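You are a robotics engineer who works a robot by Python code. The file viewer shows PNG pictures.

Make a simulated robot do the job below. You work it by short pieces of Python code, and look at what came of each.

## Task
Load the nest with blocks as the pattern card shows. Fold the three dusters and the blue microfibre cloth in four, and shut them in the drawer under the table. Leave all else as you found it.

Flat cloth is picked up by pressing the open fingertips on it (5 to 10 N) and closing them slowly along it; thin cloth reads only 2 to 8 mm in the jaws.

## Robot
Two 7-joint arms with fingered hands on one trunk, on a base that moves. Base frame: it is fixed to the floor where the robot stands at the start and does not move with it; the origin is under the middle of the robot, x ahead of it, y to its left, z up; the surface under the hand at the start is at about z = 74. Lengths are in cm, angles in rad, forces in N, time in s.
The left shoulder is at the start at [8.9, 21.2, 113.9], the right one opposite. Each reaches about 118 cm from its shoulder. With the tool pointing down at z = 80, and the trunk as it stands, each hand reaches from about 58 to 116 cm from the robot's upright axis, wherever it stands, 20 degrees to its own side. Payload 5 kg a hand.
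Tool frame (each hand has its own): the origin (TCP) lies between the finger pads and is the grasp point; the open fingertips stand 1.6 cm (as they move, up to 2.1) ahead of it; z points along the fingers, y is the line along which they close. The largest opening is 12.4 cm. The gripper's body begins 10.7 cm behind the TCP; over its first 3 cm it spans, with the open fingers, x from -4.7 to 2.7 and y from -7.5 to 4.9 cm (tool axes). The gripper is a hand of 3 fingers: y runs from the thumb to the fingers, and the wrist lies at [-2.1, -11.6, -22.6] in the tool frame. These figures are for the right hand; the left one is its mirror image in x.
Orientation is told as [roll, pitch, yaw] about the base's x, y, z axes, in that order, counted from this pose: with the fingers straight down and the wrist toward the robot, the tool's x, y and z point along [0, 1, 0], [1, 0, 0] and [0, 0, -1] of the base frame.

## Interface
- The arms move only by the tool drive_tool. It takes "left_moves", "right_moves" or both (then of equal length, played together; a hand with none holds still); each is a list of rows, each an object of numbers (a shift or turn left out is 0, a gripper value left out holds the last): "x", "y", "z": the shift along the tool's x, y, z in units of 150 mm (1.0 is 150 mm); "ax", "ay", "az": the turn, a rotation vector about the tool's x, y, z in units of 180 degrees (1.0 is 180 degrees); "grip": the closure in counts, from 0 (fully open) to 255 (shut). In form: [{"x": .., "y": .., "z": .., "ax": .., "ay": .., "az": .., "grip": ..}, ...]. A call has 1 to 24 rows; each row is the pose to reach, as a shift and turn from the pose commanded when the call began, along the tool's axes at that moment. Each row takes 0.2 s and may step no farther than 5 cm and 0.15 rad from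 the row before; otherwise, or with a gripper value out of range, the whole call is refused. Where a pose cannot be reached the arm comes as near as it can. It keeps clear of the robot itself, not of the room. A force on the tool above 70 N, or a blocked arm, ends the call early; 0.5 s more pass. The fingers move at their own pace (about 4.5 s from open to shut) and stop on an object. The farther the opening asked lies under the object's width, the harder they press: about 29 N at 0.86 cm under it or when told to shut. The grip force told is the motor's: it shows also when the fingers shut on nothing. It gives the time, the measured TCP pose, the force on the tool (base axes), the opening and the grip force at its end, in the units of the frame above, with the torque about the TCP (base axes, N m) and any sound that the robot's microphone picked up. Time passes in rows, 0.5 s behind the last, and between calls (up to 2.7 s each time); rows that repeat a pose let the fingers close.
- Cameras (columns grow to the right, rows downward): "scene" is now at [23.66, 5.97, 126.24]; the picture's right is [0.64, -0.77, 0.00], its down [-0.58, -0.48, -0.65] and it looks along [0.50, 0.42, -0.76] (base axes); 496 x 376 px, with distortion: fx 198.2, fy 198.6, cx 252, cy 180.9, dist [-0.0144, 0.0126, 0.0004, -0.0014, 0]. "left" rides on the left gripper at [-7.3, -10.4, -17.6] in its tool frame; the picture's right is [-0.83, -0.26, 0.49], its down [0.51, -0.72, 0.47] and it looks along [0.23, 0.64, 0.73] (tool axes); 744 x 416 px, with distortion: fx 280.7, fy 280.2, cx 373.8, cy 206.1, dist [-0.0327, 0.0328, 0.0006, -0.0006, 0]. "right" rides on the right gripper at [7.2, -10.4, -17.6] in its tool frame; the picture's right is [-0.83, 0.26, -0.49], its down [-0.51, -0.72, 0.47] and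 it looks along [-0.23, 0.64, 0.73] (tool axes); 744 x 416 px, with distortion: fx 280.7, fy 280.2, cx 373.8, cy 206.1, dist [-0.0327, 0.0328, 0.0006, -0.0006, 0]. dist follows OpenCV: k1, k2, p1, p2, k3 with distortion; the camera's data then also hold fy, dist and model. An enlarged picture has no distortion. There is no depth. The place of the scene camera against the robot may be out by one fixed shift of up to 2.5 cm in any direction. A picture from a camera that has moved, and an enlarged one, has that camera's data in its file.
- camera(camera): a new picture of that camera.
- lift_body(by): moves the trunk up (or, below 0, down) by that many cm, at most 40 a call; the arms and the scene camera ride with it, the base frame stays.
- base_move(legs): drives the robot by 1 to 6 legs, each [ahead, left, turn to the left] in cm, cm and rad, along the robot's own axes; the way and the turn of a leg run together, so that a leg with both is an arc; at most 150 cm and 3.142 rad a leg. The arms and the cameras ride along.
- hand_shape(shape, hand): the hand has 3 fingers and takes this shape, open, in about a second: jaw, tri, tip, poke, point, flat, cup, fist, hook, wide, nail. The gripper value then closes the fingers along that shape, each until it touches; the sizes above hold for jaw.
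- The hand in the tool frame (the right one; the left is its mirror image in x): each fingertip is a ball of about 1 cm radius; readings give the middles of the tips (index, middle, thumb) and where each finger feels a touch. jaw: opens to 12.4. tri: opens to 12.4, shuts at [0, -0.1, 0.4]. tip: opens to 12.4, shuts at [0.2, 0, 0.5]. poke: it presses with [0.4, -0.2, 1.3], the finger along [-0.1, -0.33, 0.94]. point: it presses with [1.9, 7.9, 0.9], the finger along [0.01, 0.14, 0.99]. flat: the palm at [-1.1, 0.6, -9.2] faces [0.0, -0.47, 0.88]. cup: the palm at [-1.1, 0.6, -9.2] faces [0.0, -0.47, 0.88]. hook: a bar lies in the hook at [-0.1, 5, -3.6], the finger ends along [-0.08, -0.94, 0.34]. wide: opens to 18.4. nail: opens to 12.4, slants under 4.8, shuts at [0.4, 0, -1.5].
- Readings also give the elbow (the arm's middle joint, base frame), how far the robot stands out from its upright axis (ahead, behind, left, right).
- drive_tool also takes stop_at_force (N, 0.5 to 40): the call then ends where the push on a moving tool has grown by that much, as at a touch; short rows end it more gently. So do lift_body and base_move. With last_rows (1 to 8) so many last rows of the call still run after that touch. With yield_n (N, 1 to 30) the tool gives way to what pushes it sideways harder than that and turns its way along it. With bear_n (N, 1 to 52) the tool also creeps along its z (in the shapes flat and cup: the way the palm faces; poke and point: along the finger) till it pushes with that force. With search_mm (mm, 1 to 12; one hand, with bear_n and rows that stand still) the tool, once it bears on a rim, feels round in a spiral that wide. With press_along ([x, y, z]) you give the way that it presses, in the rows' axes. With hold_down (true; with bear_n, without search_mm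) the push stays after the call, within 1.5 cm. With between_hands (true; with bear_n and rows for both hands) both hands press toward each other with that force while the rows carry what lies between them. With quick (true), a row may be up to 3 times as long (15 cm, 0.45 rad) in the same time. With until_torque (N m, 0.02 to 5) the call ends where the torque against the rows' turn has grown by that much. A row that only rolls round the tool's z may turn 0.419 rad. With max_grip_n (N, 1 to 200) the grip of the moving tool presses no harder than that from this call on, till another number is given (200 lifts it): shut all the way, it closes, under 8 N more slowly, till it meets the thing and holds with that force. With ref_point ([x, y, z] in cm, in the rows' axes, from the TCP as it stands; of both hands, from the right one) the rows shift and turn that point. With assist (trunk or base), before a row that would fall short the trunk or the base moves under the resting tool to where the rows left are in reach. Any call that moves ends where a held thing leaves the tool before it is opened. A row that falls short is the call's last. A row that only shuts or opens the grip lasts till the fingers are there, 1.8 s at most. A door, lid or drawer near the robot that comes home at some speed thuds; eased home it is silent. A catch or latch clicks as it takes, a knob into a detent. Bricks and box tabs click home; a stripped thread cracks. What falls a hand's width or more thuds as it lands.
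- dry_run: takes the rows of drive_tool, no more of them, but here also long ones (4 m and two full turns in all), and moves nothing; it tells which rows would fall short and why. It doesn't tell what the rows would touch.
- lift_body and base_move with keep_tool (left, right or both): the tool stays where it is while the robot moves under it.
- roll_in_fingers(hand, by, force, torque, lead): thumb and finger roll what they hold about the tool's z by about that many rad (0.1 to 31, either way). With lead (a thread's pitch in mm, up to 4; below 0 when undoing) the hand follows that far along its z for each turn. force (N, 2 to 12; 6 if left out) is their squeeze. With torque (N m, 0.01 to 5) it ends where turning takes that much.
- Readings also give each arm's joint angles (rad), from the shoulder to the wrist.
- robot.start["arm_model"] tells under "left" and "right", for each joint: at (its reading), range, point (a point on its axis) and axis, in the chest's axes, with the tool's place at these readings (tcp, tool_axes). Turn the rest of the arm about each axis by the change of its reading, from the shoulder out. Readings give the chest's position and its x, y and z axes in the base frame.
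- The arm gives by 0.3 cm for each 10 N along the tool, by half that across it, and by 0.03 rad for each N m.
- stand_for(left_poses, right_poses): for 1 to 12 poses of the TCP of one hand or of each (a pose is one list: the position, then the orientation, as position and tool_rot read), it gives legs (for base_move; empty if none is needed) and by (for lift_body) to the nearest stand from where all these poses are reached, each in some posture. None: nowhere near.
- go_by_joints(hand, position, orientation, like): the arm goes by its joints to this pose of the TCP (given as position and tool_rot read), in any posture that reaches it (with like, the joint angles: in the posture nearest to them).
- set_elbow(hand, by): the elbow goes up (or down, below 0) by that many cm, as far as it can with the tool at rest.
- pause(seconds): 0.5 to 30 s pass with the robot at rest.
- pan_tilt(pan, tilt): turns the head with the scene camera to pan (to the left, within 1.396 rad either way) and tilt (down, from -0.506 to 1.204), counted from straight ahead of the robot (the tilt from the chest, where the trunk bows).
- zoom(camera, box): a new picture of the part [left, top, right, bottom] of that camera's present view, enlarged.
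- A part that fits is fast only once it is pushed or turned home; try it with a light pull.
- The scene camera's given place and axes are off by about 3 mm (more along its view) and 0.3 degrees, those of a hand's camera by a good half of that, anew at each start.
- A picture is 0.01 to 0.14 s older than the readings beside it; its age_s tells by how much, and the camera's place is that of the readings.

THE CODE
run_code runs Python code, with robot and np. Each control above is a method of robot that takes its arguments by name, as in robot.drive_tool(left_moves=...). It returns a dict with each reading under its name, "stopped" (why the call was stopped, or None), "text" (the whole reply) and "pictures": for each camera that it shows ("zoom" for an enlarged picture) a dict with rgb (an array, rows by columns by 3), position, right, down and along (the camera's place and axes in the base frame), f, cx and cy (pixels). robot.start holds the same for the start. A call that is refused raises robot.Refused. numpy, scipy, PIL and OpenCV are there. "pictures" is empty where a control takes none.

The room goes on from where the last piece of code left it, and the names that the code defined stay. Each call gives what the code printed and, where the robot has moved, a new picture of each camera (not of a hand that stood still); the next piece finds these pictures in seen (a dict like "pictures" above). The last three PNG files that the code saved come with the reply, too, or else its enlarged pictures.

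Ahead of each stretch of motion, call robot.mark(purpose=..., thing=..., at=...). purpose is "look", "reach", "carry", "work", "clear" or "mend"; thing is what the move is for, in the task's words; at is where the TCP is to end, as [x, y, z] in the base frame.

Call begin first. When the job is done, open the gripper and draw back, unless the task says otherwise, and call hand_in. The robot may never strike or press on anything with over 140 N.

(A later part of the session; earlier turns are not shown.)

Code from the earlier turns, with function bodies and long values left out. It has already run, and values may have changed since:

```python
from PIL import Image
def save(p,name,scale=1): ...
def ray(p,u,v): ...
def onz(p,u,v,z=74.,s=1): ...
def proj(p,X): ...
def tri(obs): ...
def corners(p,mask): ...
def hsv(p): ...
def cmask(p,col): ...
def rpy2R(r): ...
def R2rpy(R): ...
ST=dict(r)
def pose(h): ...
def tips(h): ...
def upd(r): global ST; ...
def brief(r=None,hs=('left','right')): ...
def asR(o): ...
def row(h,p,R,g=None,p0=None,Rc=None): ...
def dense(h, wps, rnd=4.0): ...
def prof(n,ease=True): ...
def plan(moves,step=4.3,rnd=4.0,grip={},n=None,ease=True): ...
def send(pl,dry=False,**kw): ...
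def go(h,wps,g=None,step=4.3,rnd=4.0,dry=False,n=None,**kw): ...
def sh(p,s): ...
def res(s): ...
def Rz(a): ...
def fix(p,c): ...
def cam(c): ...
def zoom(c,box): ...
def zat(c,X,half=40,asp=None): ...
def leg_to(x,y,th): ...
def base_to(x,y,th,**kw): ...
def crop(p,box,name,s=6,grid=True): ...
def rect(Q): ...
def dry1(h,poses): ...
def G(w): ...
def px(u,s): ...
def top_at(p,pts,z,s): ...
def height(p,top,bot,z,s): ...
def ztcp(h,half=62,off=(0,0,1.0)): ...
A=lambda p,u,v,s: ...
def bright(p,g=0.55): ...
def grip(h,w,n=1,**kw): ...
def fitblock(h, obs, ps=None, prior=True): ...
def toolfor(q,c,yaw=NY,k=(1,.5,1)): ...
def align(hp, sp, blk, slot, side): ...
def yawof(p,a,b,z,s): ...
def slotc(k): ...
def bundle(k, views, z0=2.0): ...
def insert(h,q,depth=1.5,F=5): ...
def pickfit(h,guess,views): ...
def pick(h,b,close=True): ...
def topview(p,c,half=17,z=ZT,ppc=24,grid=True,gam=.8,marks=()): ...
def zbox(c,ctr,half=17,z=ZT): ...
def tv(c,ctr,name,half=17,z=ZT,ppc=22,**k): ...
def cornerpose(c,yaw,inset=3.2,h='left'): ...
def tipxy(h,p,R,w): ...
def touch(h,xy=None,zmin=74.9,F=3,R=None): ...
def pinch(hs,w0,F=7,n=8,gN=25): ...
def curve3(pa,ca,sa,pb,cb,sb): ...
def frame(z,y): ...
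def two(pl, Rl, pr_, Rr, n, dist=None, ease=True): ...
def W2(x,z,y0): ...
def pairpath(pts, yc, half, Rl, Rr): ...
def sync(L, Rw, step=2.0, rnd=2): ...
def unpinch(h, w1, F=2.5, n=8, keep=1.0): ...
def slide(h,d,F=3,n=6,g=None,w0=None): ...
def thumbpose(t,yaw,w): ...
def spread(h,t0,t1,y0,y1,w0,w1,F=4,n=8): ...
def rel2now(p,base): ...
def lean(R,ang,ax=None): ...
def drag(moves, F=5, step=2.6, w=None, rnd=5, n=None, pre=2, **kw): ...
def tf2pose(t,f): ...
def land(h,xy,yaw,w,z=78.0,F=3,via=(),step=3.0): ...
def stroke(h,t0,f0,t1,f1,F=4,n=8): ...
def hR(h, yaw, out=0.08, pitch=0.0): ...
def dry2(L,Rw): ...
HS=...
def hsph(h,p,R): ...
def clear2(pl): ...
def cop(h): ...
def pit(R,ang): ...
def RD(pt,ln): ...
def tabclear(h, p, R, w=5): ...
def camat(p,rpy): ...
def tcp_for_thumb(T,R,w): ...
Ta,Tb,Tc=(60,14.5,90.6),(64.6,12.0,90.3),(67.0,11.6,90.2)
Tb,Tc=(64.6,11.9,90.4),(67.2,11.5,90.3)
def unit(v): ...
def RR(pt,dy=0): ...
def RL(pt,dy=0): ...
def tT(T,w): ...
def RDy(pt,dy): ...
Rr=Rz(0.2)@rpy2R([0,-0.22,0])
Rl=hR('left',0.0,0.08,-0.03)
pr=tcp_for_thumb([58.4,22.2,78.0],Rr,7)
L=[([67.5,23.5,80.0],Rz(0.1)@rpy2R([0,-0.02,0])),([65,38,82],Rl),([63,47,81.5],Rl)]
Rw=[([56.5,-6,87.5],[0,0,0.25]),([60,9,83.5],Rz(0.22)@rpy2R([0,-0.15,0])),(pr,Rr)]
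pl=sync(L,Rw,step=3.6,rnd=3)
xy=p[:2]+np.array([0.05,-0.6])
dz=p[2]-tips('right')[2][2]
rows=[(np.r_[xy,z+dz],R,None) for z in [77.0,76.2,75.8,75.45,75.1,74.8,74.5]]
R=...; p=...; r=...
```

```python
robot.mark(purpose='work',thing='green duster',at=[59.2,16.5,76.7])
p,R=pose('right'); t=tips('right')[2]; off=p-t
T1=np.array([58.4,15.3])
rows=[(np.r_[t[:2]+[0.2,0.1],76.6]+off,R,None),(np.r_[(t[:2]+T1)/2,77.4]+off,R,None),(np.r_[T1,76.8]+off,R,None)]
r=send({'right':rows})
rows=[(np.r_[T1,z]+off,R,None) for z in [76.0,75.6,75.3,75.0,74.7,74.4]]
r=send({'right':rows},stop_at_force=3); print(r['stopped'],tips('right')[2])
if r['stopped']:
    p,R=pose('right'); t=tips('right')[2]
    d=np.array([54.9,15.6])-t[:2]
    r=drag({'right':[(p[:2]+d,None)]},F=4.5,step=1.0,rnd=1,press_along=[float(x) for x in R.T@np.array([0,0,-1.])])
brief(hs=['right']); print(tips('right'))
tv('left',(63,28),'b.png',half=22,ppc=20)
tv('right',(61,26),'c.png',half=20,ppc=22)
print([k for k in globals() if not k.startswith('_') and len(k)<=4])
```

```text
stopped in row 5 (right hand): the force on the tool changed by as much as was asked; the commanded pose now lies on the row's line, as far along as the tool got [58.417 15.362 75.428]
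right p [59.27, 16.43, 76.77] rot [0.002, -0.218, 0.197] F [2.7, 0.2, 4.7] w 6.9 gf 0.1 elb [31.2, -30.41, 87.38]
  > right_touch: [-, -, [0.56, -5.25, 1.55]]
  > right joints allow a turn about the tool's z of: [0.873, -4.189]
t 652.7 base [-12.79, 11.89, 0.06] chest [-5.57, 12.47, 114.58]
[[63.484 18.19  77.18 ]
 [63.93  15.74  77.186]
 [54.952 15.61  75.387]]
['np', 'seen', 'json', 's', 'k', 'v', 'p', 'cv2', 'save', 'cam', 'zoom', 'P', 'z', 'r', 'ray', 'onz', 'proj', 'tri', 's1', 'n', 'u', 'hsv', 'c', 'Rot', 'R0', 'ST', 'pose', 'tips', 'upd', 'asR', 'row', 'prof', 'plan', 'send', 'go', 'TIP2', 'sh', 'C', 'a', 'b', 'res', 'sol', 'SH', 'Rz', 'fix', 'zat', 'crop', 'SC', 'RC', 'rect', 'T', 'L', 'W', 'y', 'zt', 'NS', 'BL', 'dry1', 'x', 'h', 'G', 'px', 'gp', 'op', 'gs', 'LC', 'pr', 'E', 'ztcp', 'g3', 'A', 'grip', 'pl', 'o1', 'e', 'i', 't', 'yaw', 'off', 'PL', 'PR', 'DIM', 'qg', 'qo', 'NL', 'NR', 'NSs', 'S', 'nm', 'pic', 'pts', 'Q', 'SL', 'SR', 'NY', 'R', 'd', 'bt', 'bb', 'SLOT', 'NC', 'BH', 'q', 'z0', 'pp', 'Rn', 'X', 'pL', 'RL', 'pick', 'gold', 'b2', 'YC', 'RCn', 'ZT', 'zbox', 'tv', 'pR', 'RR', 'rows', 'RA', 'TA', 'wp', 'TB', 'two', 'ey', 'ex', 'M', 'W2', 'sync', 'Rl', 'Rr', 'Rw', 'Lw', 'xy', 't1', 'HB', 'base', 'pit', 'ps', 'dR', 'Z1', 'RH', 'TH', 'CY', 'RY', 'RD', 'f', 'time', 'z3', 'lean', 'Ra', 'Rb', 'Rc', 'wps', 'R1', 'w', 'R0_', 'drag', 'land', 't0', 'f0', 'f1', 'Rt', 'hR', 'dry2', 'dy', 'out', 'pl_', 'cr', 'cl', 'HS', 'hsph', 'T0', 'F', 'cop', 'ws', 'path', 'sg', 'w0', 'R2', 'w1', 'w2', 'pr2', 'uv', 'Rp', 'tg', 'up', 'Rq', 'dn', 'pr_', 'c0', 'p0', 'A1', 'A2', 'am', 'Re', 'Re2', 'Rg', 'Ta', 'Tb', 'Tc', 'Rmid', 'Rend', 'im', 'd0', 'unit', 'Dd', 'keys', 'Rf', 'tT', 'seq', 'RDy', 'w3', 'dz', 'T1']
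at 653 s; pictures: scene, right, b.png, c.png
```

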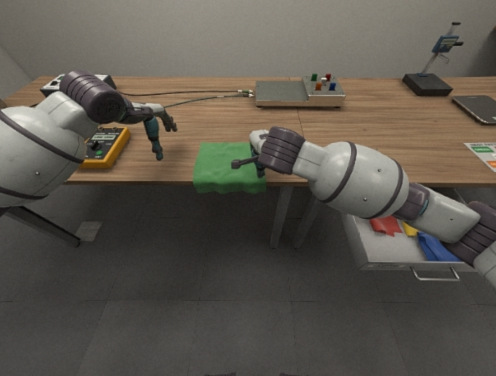

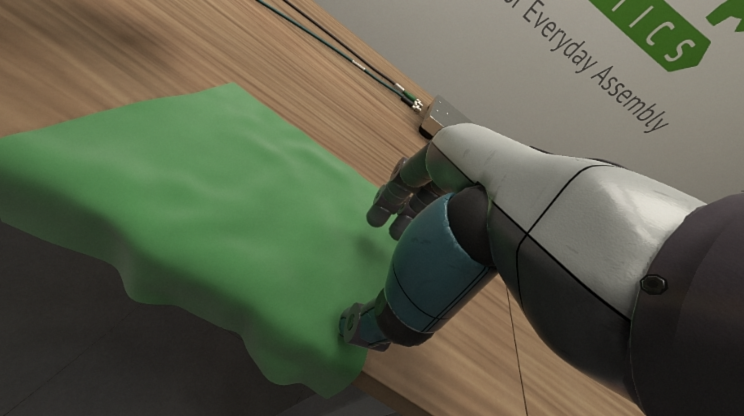

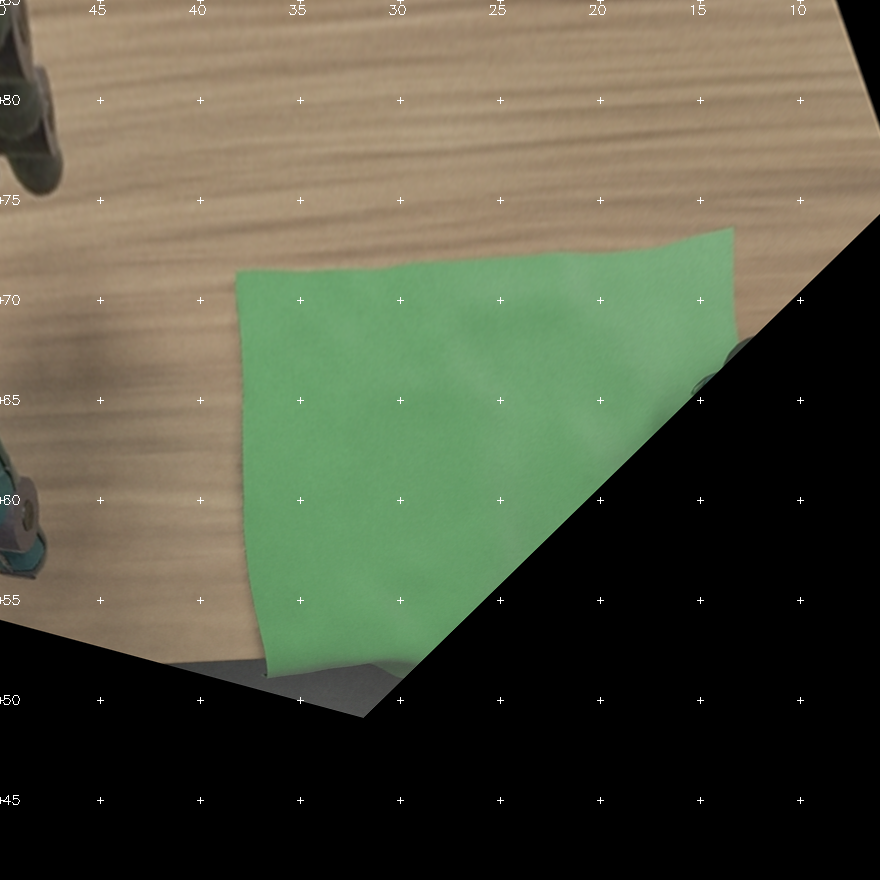

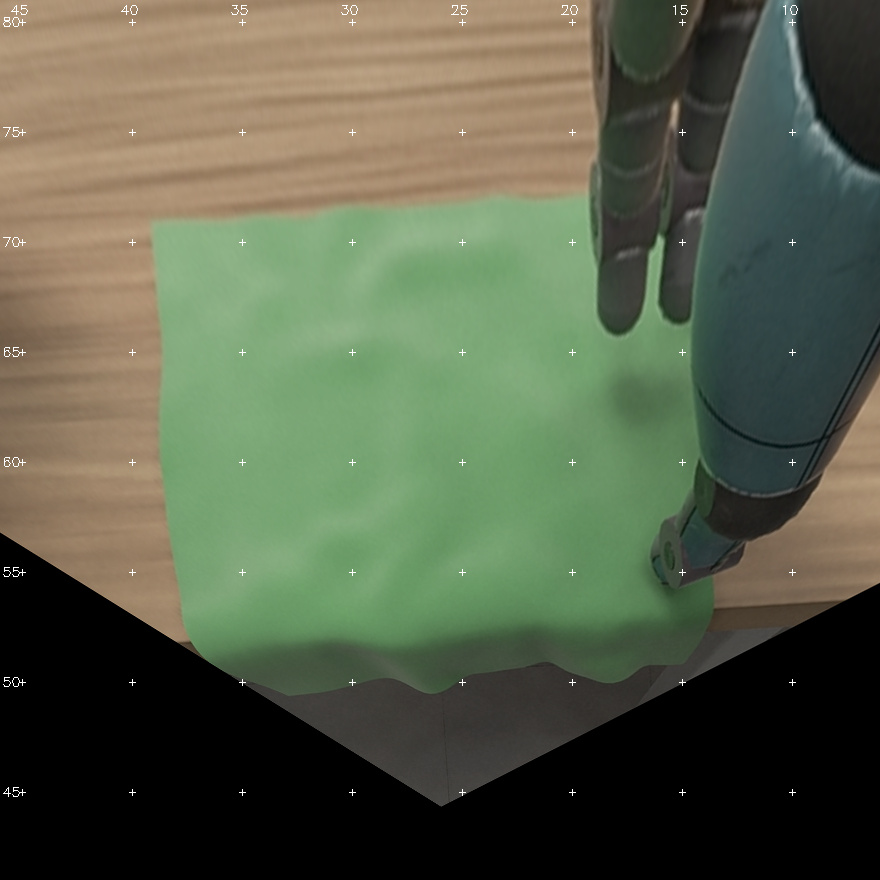

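```python
ps=zat('scene',[52,25.5,72],46); save(ps,'a.png',1.6)
pr_=zoom('right',[0,150,400,416]); save(pr_,'b.png',1.3)
pl_=cam('left'); save(pl_,'c.png',1.4)
print(ps['rgb'].shape,pr_['rgb'].shape)
for k in ['Re','Re2','Rg','Rmid','Rend','Rf']: print(k,np.round(R2rpy(globals()[k]),3))
print(Ta,Tb,Tc); print(HS)
```

```text
(375, 496, 3) (417, 744, 3)
Re [-0.   -1.2   0.07]
Re2 [-0.   -1.45  0.05]
Rg [-1.422 -0.     0.963]
Rmid [-0.632 -0.495 -0.048]
Rend [ 0.    0.   -1.57]
Rf [-0.     0.1    1.671]
(60, 14.5, 90.6) (64.6, 11.9, 90.4) (67.2, 11.5, 90.3)
[[  7.2 -10.4 -17.6   2.8]
 [  3.  -10.8 -20.    2. ]
 [ -2.1 -11.6 -22.6   5. ]
 [ -1.   -6.  -15.    4.2]
 [ -0.5   0.  -11.    3.8]
 [  0.    5.   -5.    3.2]
 [  0.   -5.   -6.    2.5]
 [  0.    0.    0.    3. ]]
at 653 s; pictures: a.png, b.png, c.png
```

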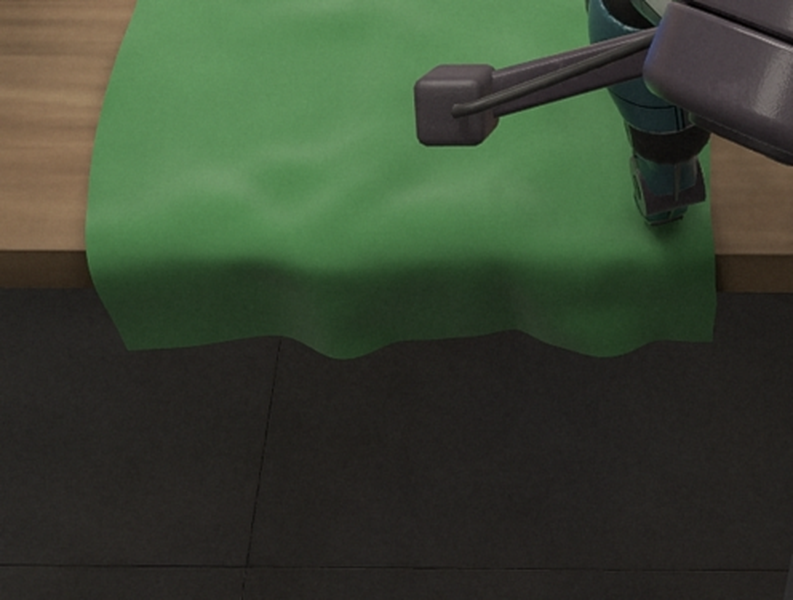

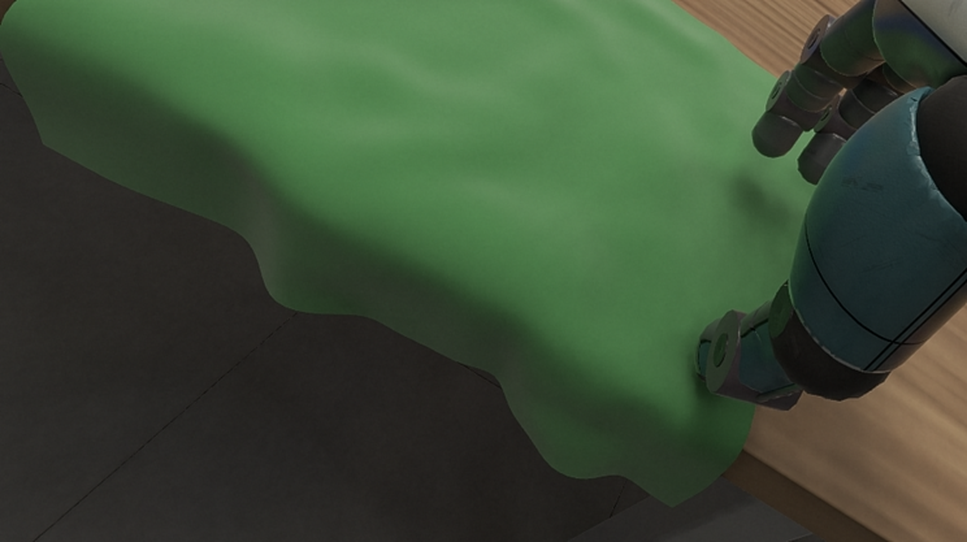

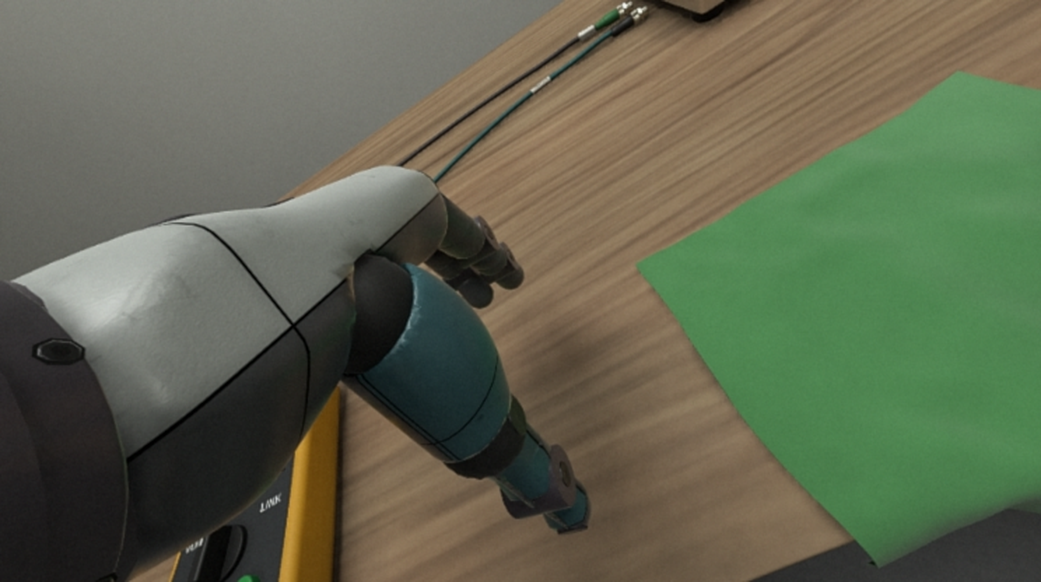

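```python
print('nl',tri([A(ps,128,350,1.6),A(pr_,43,144,1.3)]))
print('nr',tri([A(ps,712,341,1.6),A(pr_,673,506,1.3)]))
print('nl3',tri([A(ps,128,350,1.6),A(pr_,43,144,1.3),A(pl_,868,563,1.4)]))
curve3(ps,[(200,347),(280,336),(345,358),(430,339),(515,330),(605,357),(660,341)],1.6,pr_,[(43,144),(130,189),(230,226),(255,255),(272,300),(300,312),(365,317),(430,350),(497,374),(520,425),(555,470),(585,478),(620,475),(673,506)],1.3)
print('edge',onz(ps,px(60,1.6),px(251,1.6),74.2),onz(ps,px(740,1.6),px(255,1.6),74.2),onz(pr_,px(745,1.3),px(450,1.3),74.2),onz(pl_,px(850,1.4),px(540,1.4),74.2))
print(ST['left_joint angles'],ST['right_joint angles'])
```

```text
nl (array([50.856, 36.296, 69.351]), [0.03638703757148442, 0.03638703757149433])
nr (array([52.889, 13.169, 69.007]), [0.023046399916253662, 0.023046399916253187])
nl3 (array([50.99 , 36.212, 69.351]), [0.15081609978560143, 0.16609305896644458, 0.30272478244199247])
(200, 347) [51.28 33.53 69.22] 0.01 [139. 192.]
(280, 336) [51.71 30.33 69.63] 0.01 [240. 237.]
(345, 358) [51.02 27.66 69.33] 0.0 [288. 307.]
(430, 339) [52.29 24.44 69.1 ] 0.01 [405. 337.]
(515, 330) [53.03 21.11 68.95] 0.01 [498. 376.]
(605, 357) [51.62 17.38 69.39] 0.01 [563. 472.]
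(660, 341) [52.64 15.24 69.22] 0.0 [627. 479.]
edge [51.964 38.131 74.2  ] [53.256 12.38  74.2  ] [53.352 13.432 74.2  ] [52.13  36.898 74.2  ]
[1.241, 0.937, -0.595, 1.915, 0.813, -1.262, 0.635] [1.45, 0.586, -1.152, 2.066, 0.269, -1.421, 1.11]
at 653 s; pictures: none, as the robot has not moved
```

```python
np.set_printoptions(suppress=True,precision=3,linewidth=170)
for k in ['keys','seq','Dd','d0','tT','w3','ws','path']:
    v=globals()[k]; print(k,type(v)); 
    try: print(str(v)[:1500])
    except Exception as e: print(e)
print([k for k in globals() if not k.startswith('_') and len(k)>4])
```

```text
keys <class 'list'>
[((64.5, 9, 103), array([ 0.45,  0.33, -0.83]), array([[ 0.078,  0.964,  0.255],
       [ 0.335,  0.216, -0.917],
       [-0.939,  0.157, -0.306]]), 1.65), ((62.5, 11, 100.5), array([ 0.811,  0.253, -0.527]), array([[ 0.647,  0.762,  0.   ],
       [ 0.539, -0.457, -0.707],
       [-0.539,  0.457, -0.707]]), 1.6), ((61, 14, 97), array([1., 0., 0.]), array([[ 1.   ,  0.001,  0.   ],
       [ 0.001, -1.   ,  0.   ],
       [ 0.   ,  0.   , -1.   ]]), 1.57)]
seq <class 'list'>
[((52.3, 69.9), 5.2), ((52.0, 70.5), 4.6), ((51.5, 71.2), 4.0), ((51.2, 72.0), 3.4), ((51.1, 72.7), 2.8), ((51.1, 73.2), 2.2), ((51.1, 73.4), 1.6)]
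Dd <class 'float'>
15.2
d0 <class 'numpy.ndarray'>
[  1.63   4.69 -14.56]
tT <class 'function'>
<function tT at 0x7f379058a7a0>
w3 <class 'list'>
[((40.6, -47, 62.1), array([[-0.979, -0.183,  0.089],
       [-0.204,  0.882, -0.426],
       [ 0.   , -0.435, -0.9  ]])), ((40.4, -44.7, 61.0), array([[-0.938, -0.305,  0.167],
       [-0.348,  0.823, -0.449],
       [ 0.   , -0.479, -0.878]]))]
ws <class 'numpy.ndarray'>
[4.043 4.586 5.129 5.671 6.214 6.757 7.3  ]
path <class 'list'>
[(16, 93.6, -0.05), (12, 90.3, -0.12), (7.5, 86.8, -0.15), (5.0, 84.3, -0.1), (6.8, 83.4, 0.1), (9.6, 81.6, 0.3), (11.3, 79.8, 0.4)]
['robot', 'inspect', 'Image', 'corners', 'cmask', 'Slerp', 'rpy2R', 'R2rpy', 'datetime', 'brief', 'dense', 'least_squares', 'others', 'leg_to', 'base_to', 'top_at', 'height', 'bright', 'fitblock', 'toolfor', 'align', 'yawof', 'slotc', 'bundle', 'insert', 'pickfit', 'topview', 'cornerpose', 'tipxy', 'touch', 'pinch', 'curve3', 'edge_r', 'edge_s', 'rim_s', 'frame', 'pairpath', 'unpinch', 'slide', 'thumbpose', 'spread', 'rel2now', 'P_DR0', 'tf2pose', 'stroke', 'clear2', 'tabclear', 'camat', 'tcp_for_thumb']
at 653 s; pictures: none, as the robot has not moved
```

```python
Rl=hR('left',0.0,0.08,-0.25)
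pl0=tcp_for_thumb([56.5,35.5,77.2],Rl,6.5)
pl=plan({'left':[(pl0+[0.5,3,2.0],Rl),(pl0,Rl)]},3.2,2,{'left':G(6.5)})
pR,RR=pose('right')
print(clear2({'left':pl['left'],'right':[(pR,RR,None)]*len(pl['left'])}))
robot.mark(purpose='reach',thing='green duster',at=[float(x) for x in pl0-[0,0,1.8]])
r=send(pl); print(r['stopped'],tips('left')[2])
p,R=pose('left'); t=tips('left')[2]; off=p-t; T1=np.array([56.5,35.5])
rows=[(np.r_[T1,z]+off,R,None) for z in [76.2,75.7,75.35,75.0,74.7,74.4]]
r=send({'left':rows},stop_at_force=3); print(r['stopped'],tips('left')[2])
brief()
```

```text
[15.3 11.6  8.2  5.   3.8]
None [56.759 35.512 77.234]
stopped in row 5 (left hand): the force on the tool changed by as much as was asked; the commanded pose now lies on the row's line, as far along as the tool got [56.246 35.424 75.407]
STOPPED: stopped in row 5 (left hand): the force on the tool changed by as much as was asked; the commanded pose now lies on the row's line, as far along as the tool got
left p [60.31, 35.54, 76.83] rot [-0.075, -0.25, 0.002] F [0.0, 0.3, 0.4] w 6.44 gf 0.1 elb [11.79, 68.2, 84.68]
right p [59.22, 16.41, 76.78] rot [0.002, -0.213, 0.199] F [0.9, -0.2, 0.8] w 6.98 gf 0.0 elb [31.22, -30.39, 87.41]
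  > left joints allow a turn about the tool's z of: [4.014, -1.396]
  > stopped in row 5 (left hand): the force on the tool changed by as much as was asked; the commanded pose now lies on the row's line, as far along as the tool got
t 656.6 base [-12.79, 11.89, 0.06] chest [-5.57, 12.47, 114.62]
at 657 s; pictures: scene, left
```

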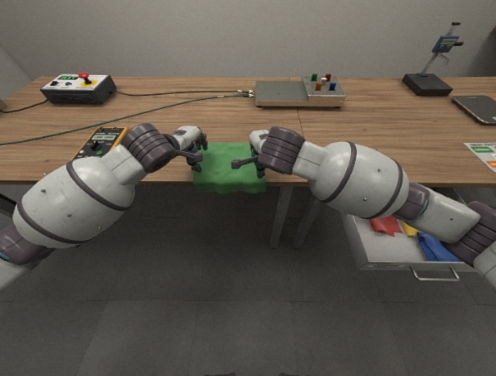

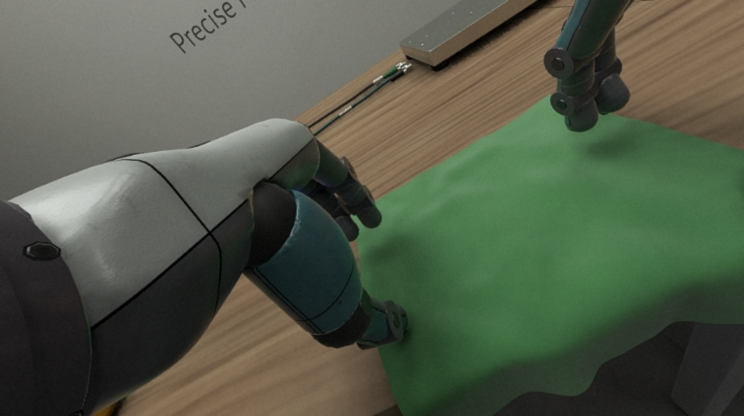

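```python
pL,RL=pose('left'); pR,RR=pose('right')
robot.mark(purpose='work',thing='green duster',at=[float(pR[0]+1.8),float(pR[1]),76.8])
r=drag({'left':[(pL[:2]+[1.6,0.3],None)],'right':[(pR[:2]+[1.7,-0.2],None)]},F=4.5,n=3,rnd=0.3,pre=3,press_along=[float(x) for x in RR.T@np.array([0,0,-1.])])
brief()
ps=zat('scene',[52,25.5,72],46); save(ps,'a.png',1.6)
pr_=zoom('right',[0,150,400,416]); save(pr_,'b.png',1.3)
pl_=zoom('left',[344,150,744,416]); save(pl_,'c.png',1.3)
```

```text
left p [61.89, 35.83, 76.78] rot [-0.077, -0.246, 0.002] F [-0.9, 0.1, 3.8] w 6.47 gf 0.0 elb [12.71, 67.7, 84.7]
right p [60.87, 16.23, 76.71] rot [0.004, -0.21, 0.199] F [-0.1, 0.0, 2.9] w 6.86 gf 0.1 elb [31.48, -30.1, 87.6]
  > right_touch: [-, -, [0.49, -5.14, 1.56]]
  > left joints allow a turn about the tool's z of: [4.014, -1.222]
  > right joints allow a turn about the tool's z of: [0.873, -4.189]
t 658.9 base [-12.79, 11.89, 0.06] chest [-5.61, 12.45, 114.62]
at 660 s; pictures: scene, right, left, a.png, b.png, c.png
```

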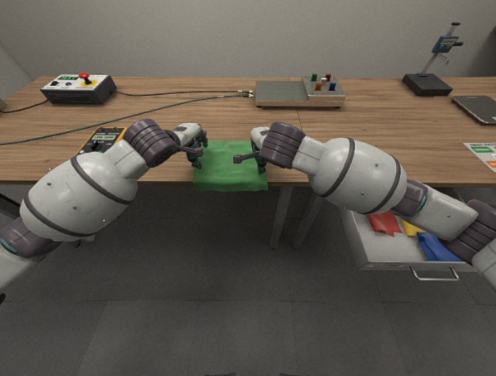

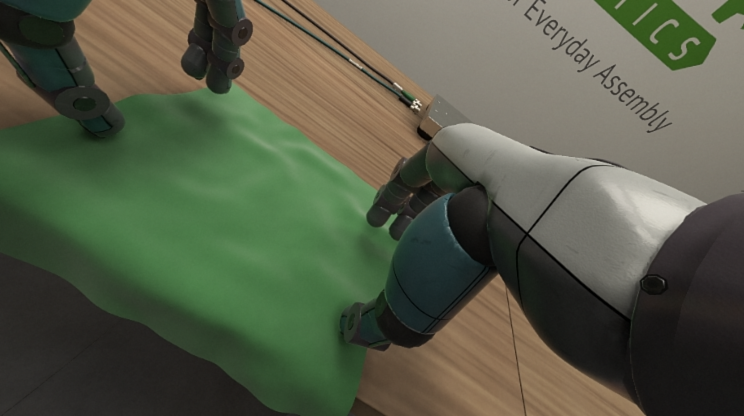

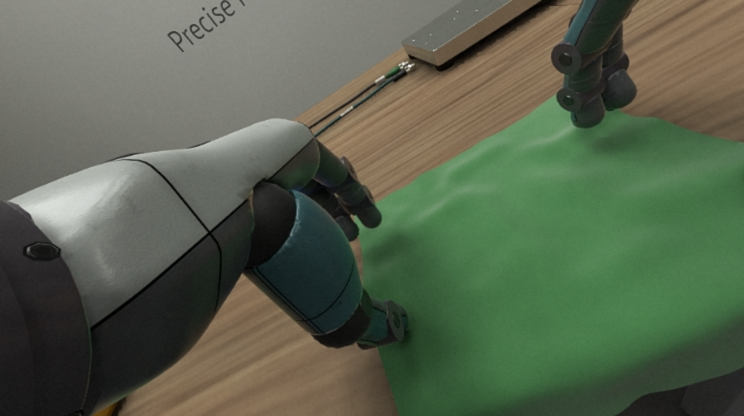

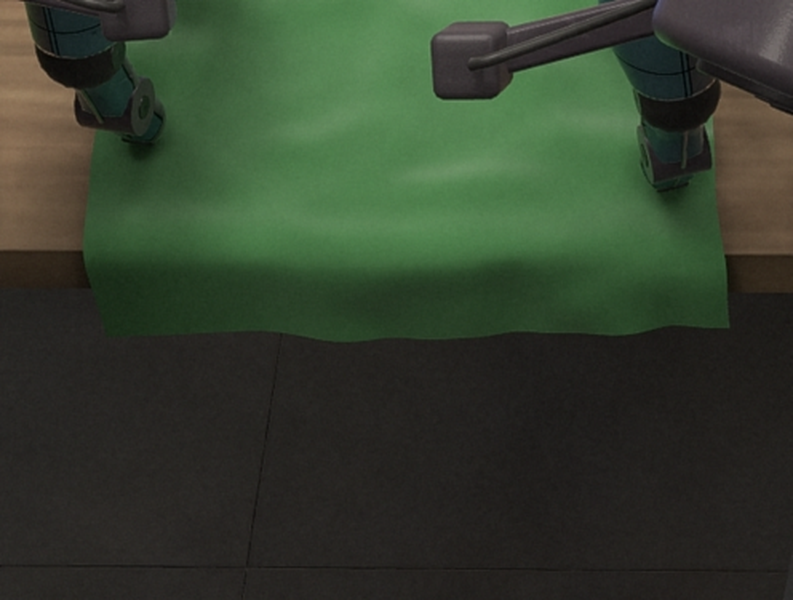

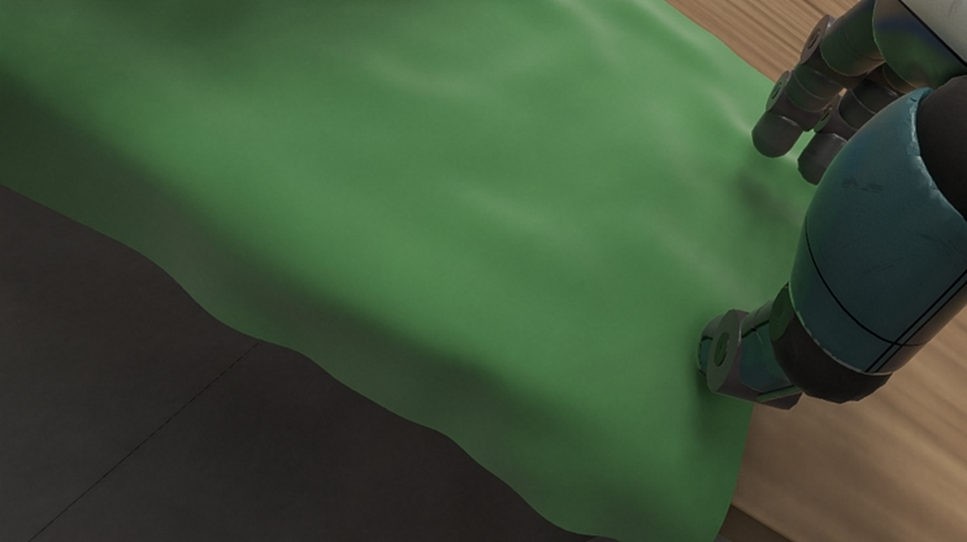

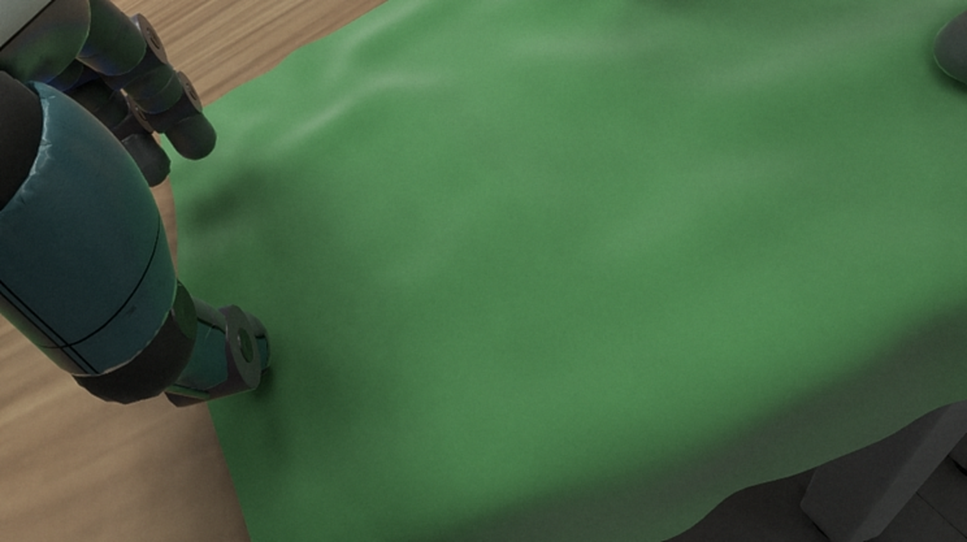

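```python
edge=lambda y:53.3-(y-13)*0.052
YW=0.055
def Rh(h,pt,out=0.09,yaw=YW): return hR(h,yaw,out,pt)
TY={'left':34.5,'right':14.7}
def thp(h,dx,z,pt,w,out=0.09):
    R=Rh(h,pt,out); return (tcp_for_thumb([edge(TY[h])+dx,TY[h]+dx*YW,z],R,w),R)
W_={}
for h in('left','right'):
    p,R=pose(h); t=tips(h)[2]
    W_[h]=[(p+[-0.8,0,1.8],R),thp(h,-1.5,77.6,-0.5,6),thp(h,-5.5,74.5,-0.9,5.5),thp(h,-5.5,69.3,-1.2,5.5)]
pl=sync(W_['left'],W_['right'],step=3.0,rnd=2)
for h in pl: pl[h]=[(a,b,G(5.5)) for a,b,c in pl[h]]
print(len(pl['left']),clear2(pl)); r=send(pl,dry=True)
for h in pl: print([round(tabclear(h,a,b),1) for a,b,c in pl[h]])
```

```text
10 [4.  3.8 3.5 3.1 3.1 3.1 3.1 3.1 3.1 3.1]
every row is in reach
left fingertips at the last pose, as now bent (base frame): [[49.7, 33.5, 76.5], [49.8, 36.0, 76.4], [46.6, 34.2, 68.5]]
right fingertips at the last pose, as now bent (base frame): [[50.8, 15.5, 76.7], [51.2, 13.0, 76.6], [47.6, 14.4, 68.4]]
[5.3, 5.8, 6.0, 6.7, 7.1, 7.8, 8.6, 8.2, 7.4, 7.1]
[5.7, 6.1, 6.3, 6.7, 7.1, 7.9, 8.6, 8.3, 7.4, 7.1]
at 660 s; pictures: scene
```

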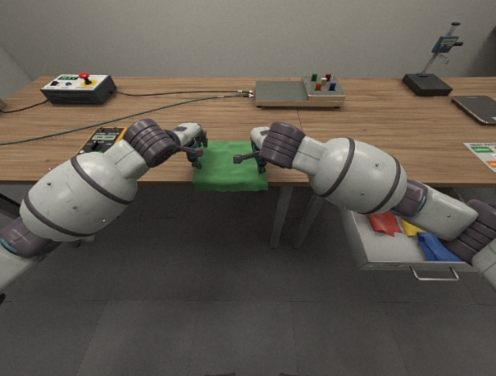

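```python
def foldp(h,dx,z,pt,out=0.09): return (np.array([edge(TY[h])+dx,TY[h]+dx*YW,z]),Rh(h,pt,out))
S={h:W_[h]+[thp(h,-1.2,69.6,-1.2,5.5),thp(h,-2.1,73.5,-1.2,0),foldp(h,0,78,-0.9),foldp(h,5,83,-0.5),foldp(h,10,85,-0.1),foldp(h,15,82,0.25),foldp(h,19,77.5,0.45),foldp(h,23,79,0.05)] for h in('left','right')}
print(dry2(S['left'],S['right']))
```

```text
every row is in reach
at 660 s; pictures: scene
```

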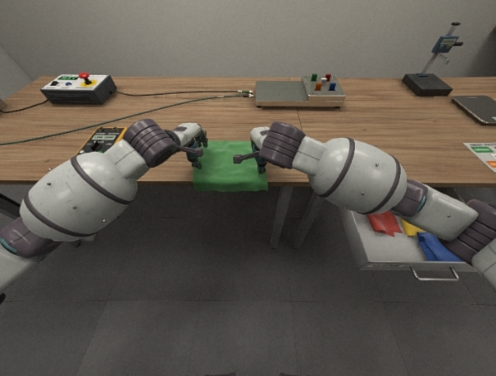

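```python
robot.mark(purpose='reach',thing='green duster',at=[float(x) for x in W_['right'][-1][0]])
r=send(pl); brief(); print(tips('left'),tips('right')); print(ST['left_joint angles'],ST['right_joint angles'])
ps=zat('scene',[52,25.5,72],52); save(ps,'a.png',1.6)
pr_=zoom('right',[130,60,530,300]); save(pr_,'b.png',1.3)
pl_=zoom('left',[214,60,614,300]); save(pl_,'c.png',1.3)
```

```text
left p [47.74, 34.28, 72.74] rot [-0.089, -1.206, 0.052] F [0.2, 0.1, 0.5] w 5.54 gf 0.0 elb [-15.9, 58.6, 73.9]
right p [48.85, 14.39, 72.73] rot [0.1, -1.206, 0.046] F [1.4, -0.2, -0.3] w 5.5 gf 0.0 elb [17.2, -34.0, 78.0]
  > left joints allow a turn about the tool's z of: [4.538, -1.396]
  > right joints allow a turn about the tool's z of: [2.443, -4.712]
t 662.1 base [-12.79, 11.89, 0.06] chest [-5.55, 12.45, 114.57]
[[49.457 33.4   76.031]
 [49.711 35.795 76.058]
 [46.602 34.079 69.068]] [[50.535 15.354 76.095]
 [50.938 12.875 76.092]
 [47.831 14.359 69.052]]
[0.276, 0.592, -0.398, 2.108, -1.744, -0.593, 2.082] [1.058, 0.661, -1.457, 2.046, -1.346, -1.37, 1.791]
at 662 s; pictures: scene, right, left, a.png, b.png, c.png
```

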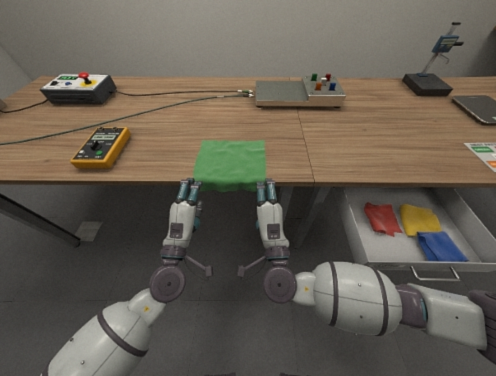

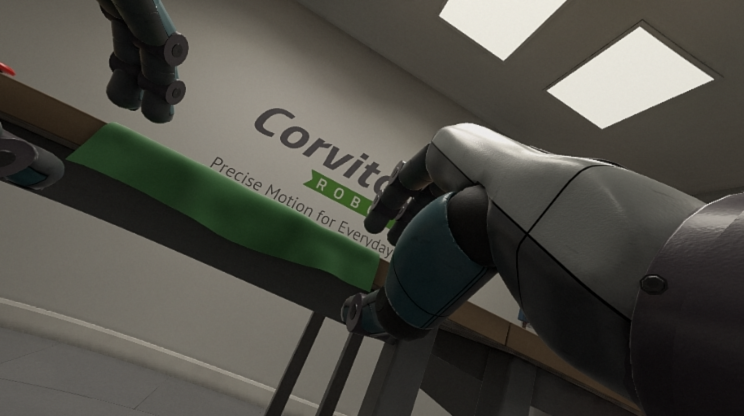

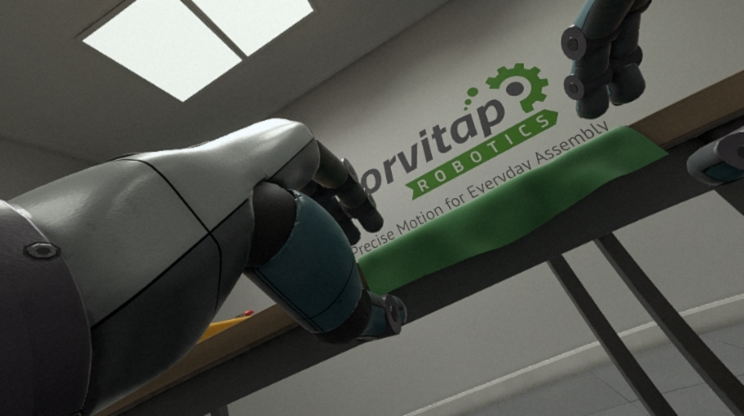

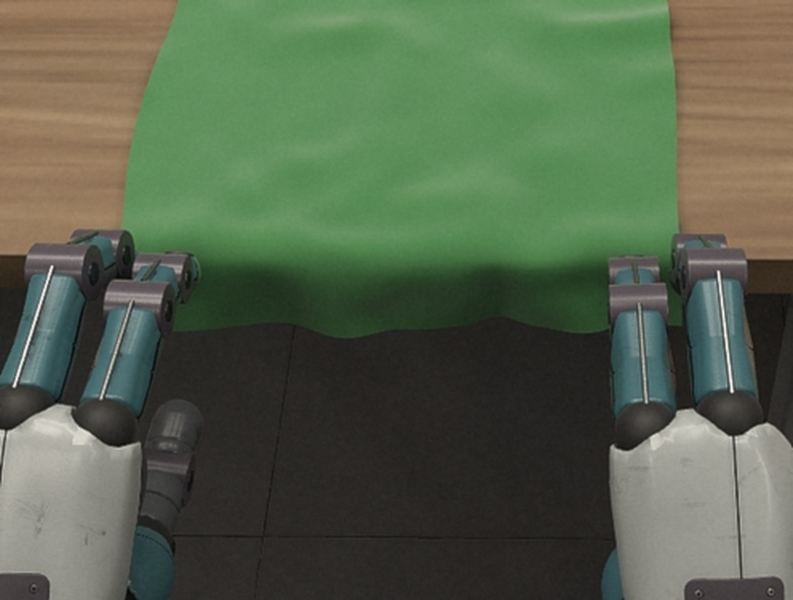

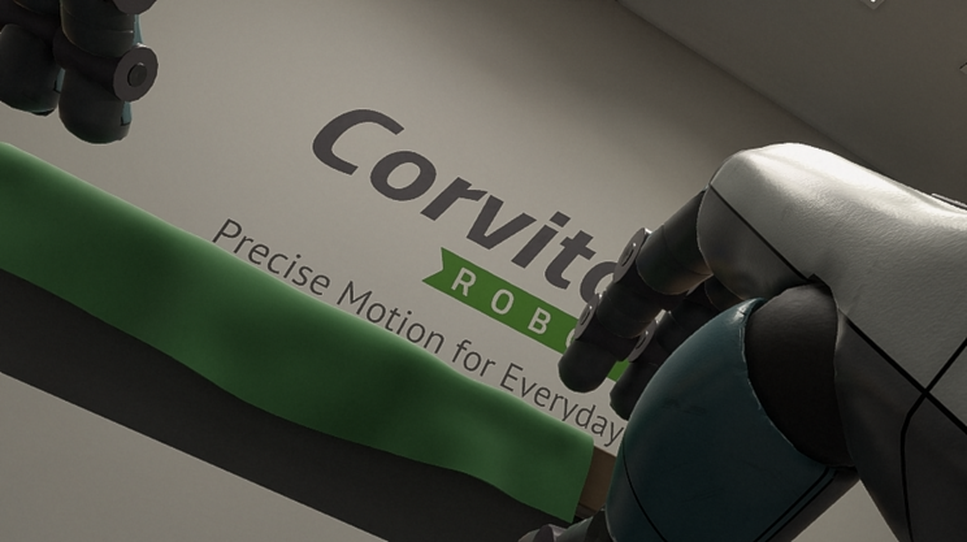

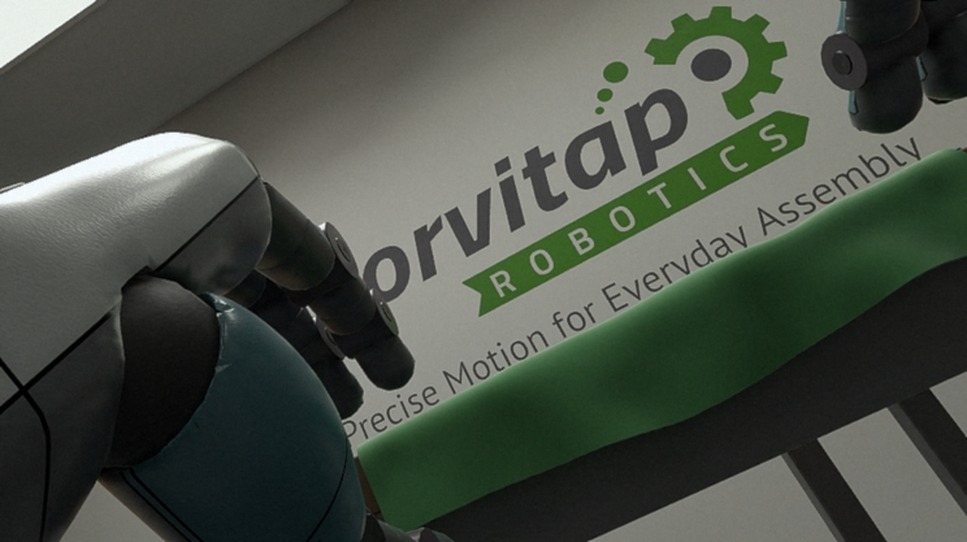

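```python
cr=cam('right'); cl=cam('left')
z1=zoom('right',[40,100,180,200]); z2=zoom('left',[580,100,720,200])
Image.fromarray(np.vstack([bright(z1['rgb'],1.6) if False else z1['rgb'],z2['rgb']])).save('a.png'); print(z1['rgb'].shape,z2['rgb'].shape)
print('nr',tri([A(pr_,572,521,1.3),(cl,669,153)]),tri([A(pr_,572,521,1.3),A(ps,682,324,1.6)]))
print('nl',tri([(cr,66,159),A(pl_,395,537,1.3)]))
print('nr top',tri([A(pr_,592,440,1.3),(cl,629,127)]),'nl top',tri([(cr,107,123),A(pl_,360,450,1.3)]))
pt=tv('scene',(64,25),'b.png',half=17,ppc=26)
```

```text
(417, 744, 3) (417, 744, 3)
nr (array([49.824, 13.716, 70.881]), [0.12400753423191532, 0.12400753423190919]) (array([52.248, 13.072, 70.901]), [0.0750093740841236, 0.07500937408412026])
nl (array([49.057, 35.766, 70.476]), [0.13946295009499426, 0.13946295009498788])
nr top (array([50.152, 14.094, 73.687]), [0.02351473076866155, 0.0235147307686498]) nl top (array([49.441, 35.878, 73.831]), [0.16796365732929094, 0.16796365732929427])
at 662 s; pictures: a.png, b.png
```

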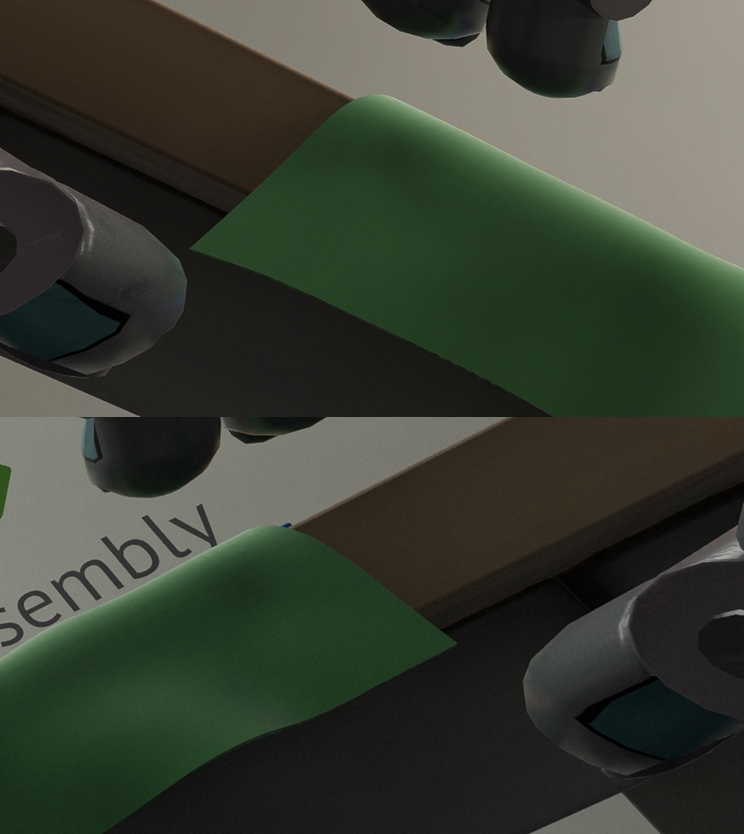

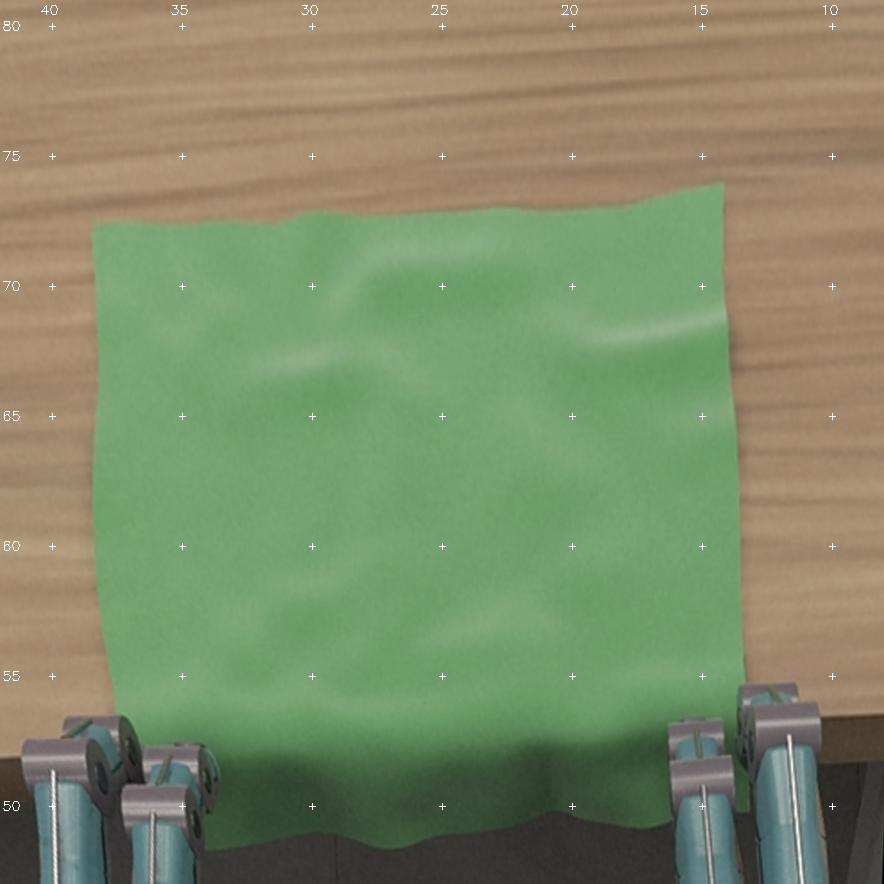

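```python
def onx(p,u,v,x):
    o,d=ray(p,u,v); return o+d*(x-o[0])/d[0]
for x in(50.7,51.2): print('nl',onx(pl_,px(395,1.3),px(537,1.3),x),'top',onx(pl_,px(360,1.3),px(450,1.3),x+0.8))
for x in(52.0,52.5): print('nr',onx(pr_,px(572,1.3),px(521,1.3),x),'top',onx(pr_,px(592,1.3),px(440,1.3),x+0.8))
print(tri([(cr,66,159),A(ps,140,330,1.6)]))
# table's upper front edge in each hand camera
print(onx(pl_,px(355,1.3),px(458,1.3),52.1), onx(pr_,px(600,1.3),px(450,1.3),53.3))
```

```text
nl [50.7   36.389 70.697] top [51.5   36.666 74.418]
nl [51.2   36.577 70.722] top [52.    36.853 74.519]
nr [52.    13.207 70.893] top [52.8   13.528 74.172]
nr [52.5   13.09  70.925] top [53.3   13.421 74.268]
(array([50.784, 36.978, 70.426]), [0.11942103124042372, 0.11942103124042612])
[52.1   37.232 74.335] [53.3   12.944 74.035]
at 662 s; pictures: none, as the robot has not moved
```

```python
TY={'left':34.75,'right':14.95}
sq=[(-4.0,69.3,5.5),(-2.2,69.3,5.5),(-0.9,69.4,5.4),(-0.6,69.7,5.2),(-0.9,70.4,4.7),(-1.45,71.1,4.1),(-1.85,71.9,3.5),(-2.05,72.6,2.9),(-2.1,73.1,2.3),(-2.1,73.4,1.7)]
pl={h:[(*thp(h,dx,z+(0.1 if h=='right' else 0),-1.2,w),G(w)) for dx,z,w in sq] for h in('left','right')}
robot.mark(purpose='reach',thing='green duster',at=[float(x) for x in pl['right'][-1][0]])
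r=send(pl,stop_at_force=9); brief(); print(tips('left'),tips('right'))
ps=zat('scene',[52,25.5,72],52); save(ps,'a.png',1.6)
pr_=zoom('right',[280,170,480,330]); save(pr_,'b.png',1.1)
pl_=zoom('left',[264,170,464,330]); save(pl_,'c.png',1.1)
```

```text
left p [50.47, 34.72, 75.2] rot [-0.085, -1.197, 0.049] F [0.6, -0.2, 0.0] w 2.07 gf 0.1 elb [-14.09, 57.8, 72.99]
right p [51.48, 14.87, 75.37] rot [0.073, -1.204, 0.068] F [1.3, 0.1, -0.5] w 1.99 gf 0.0 elb [18.59, -33.68, 78.61]
  > left joints allow a turn about the tool's z of: [4.712, -1.222]
  > right joints allow a turn about the tool's z of: [2.967, -4.887]
t 666.2 base [-12.79, 11.89, 0.06] chest [-5.53, 12.47, 114.59]
[[51.412 33.942 76.511]
 [51.471 36.276 76.658]
 [50.06  34.696 73.385]] [[52.489 15.933 77.066]
 [52.815 13.477 76.919]
 [51.064 14.907 73.332]]
at 667 s; pictures: scene, right, left, a.png, b.png, c.png
```

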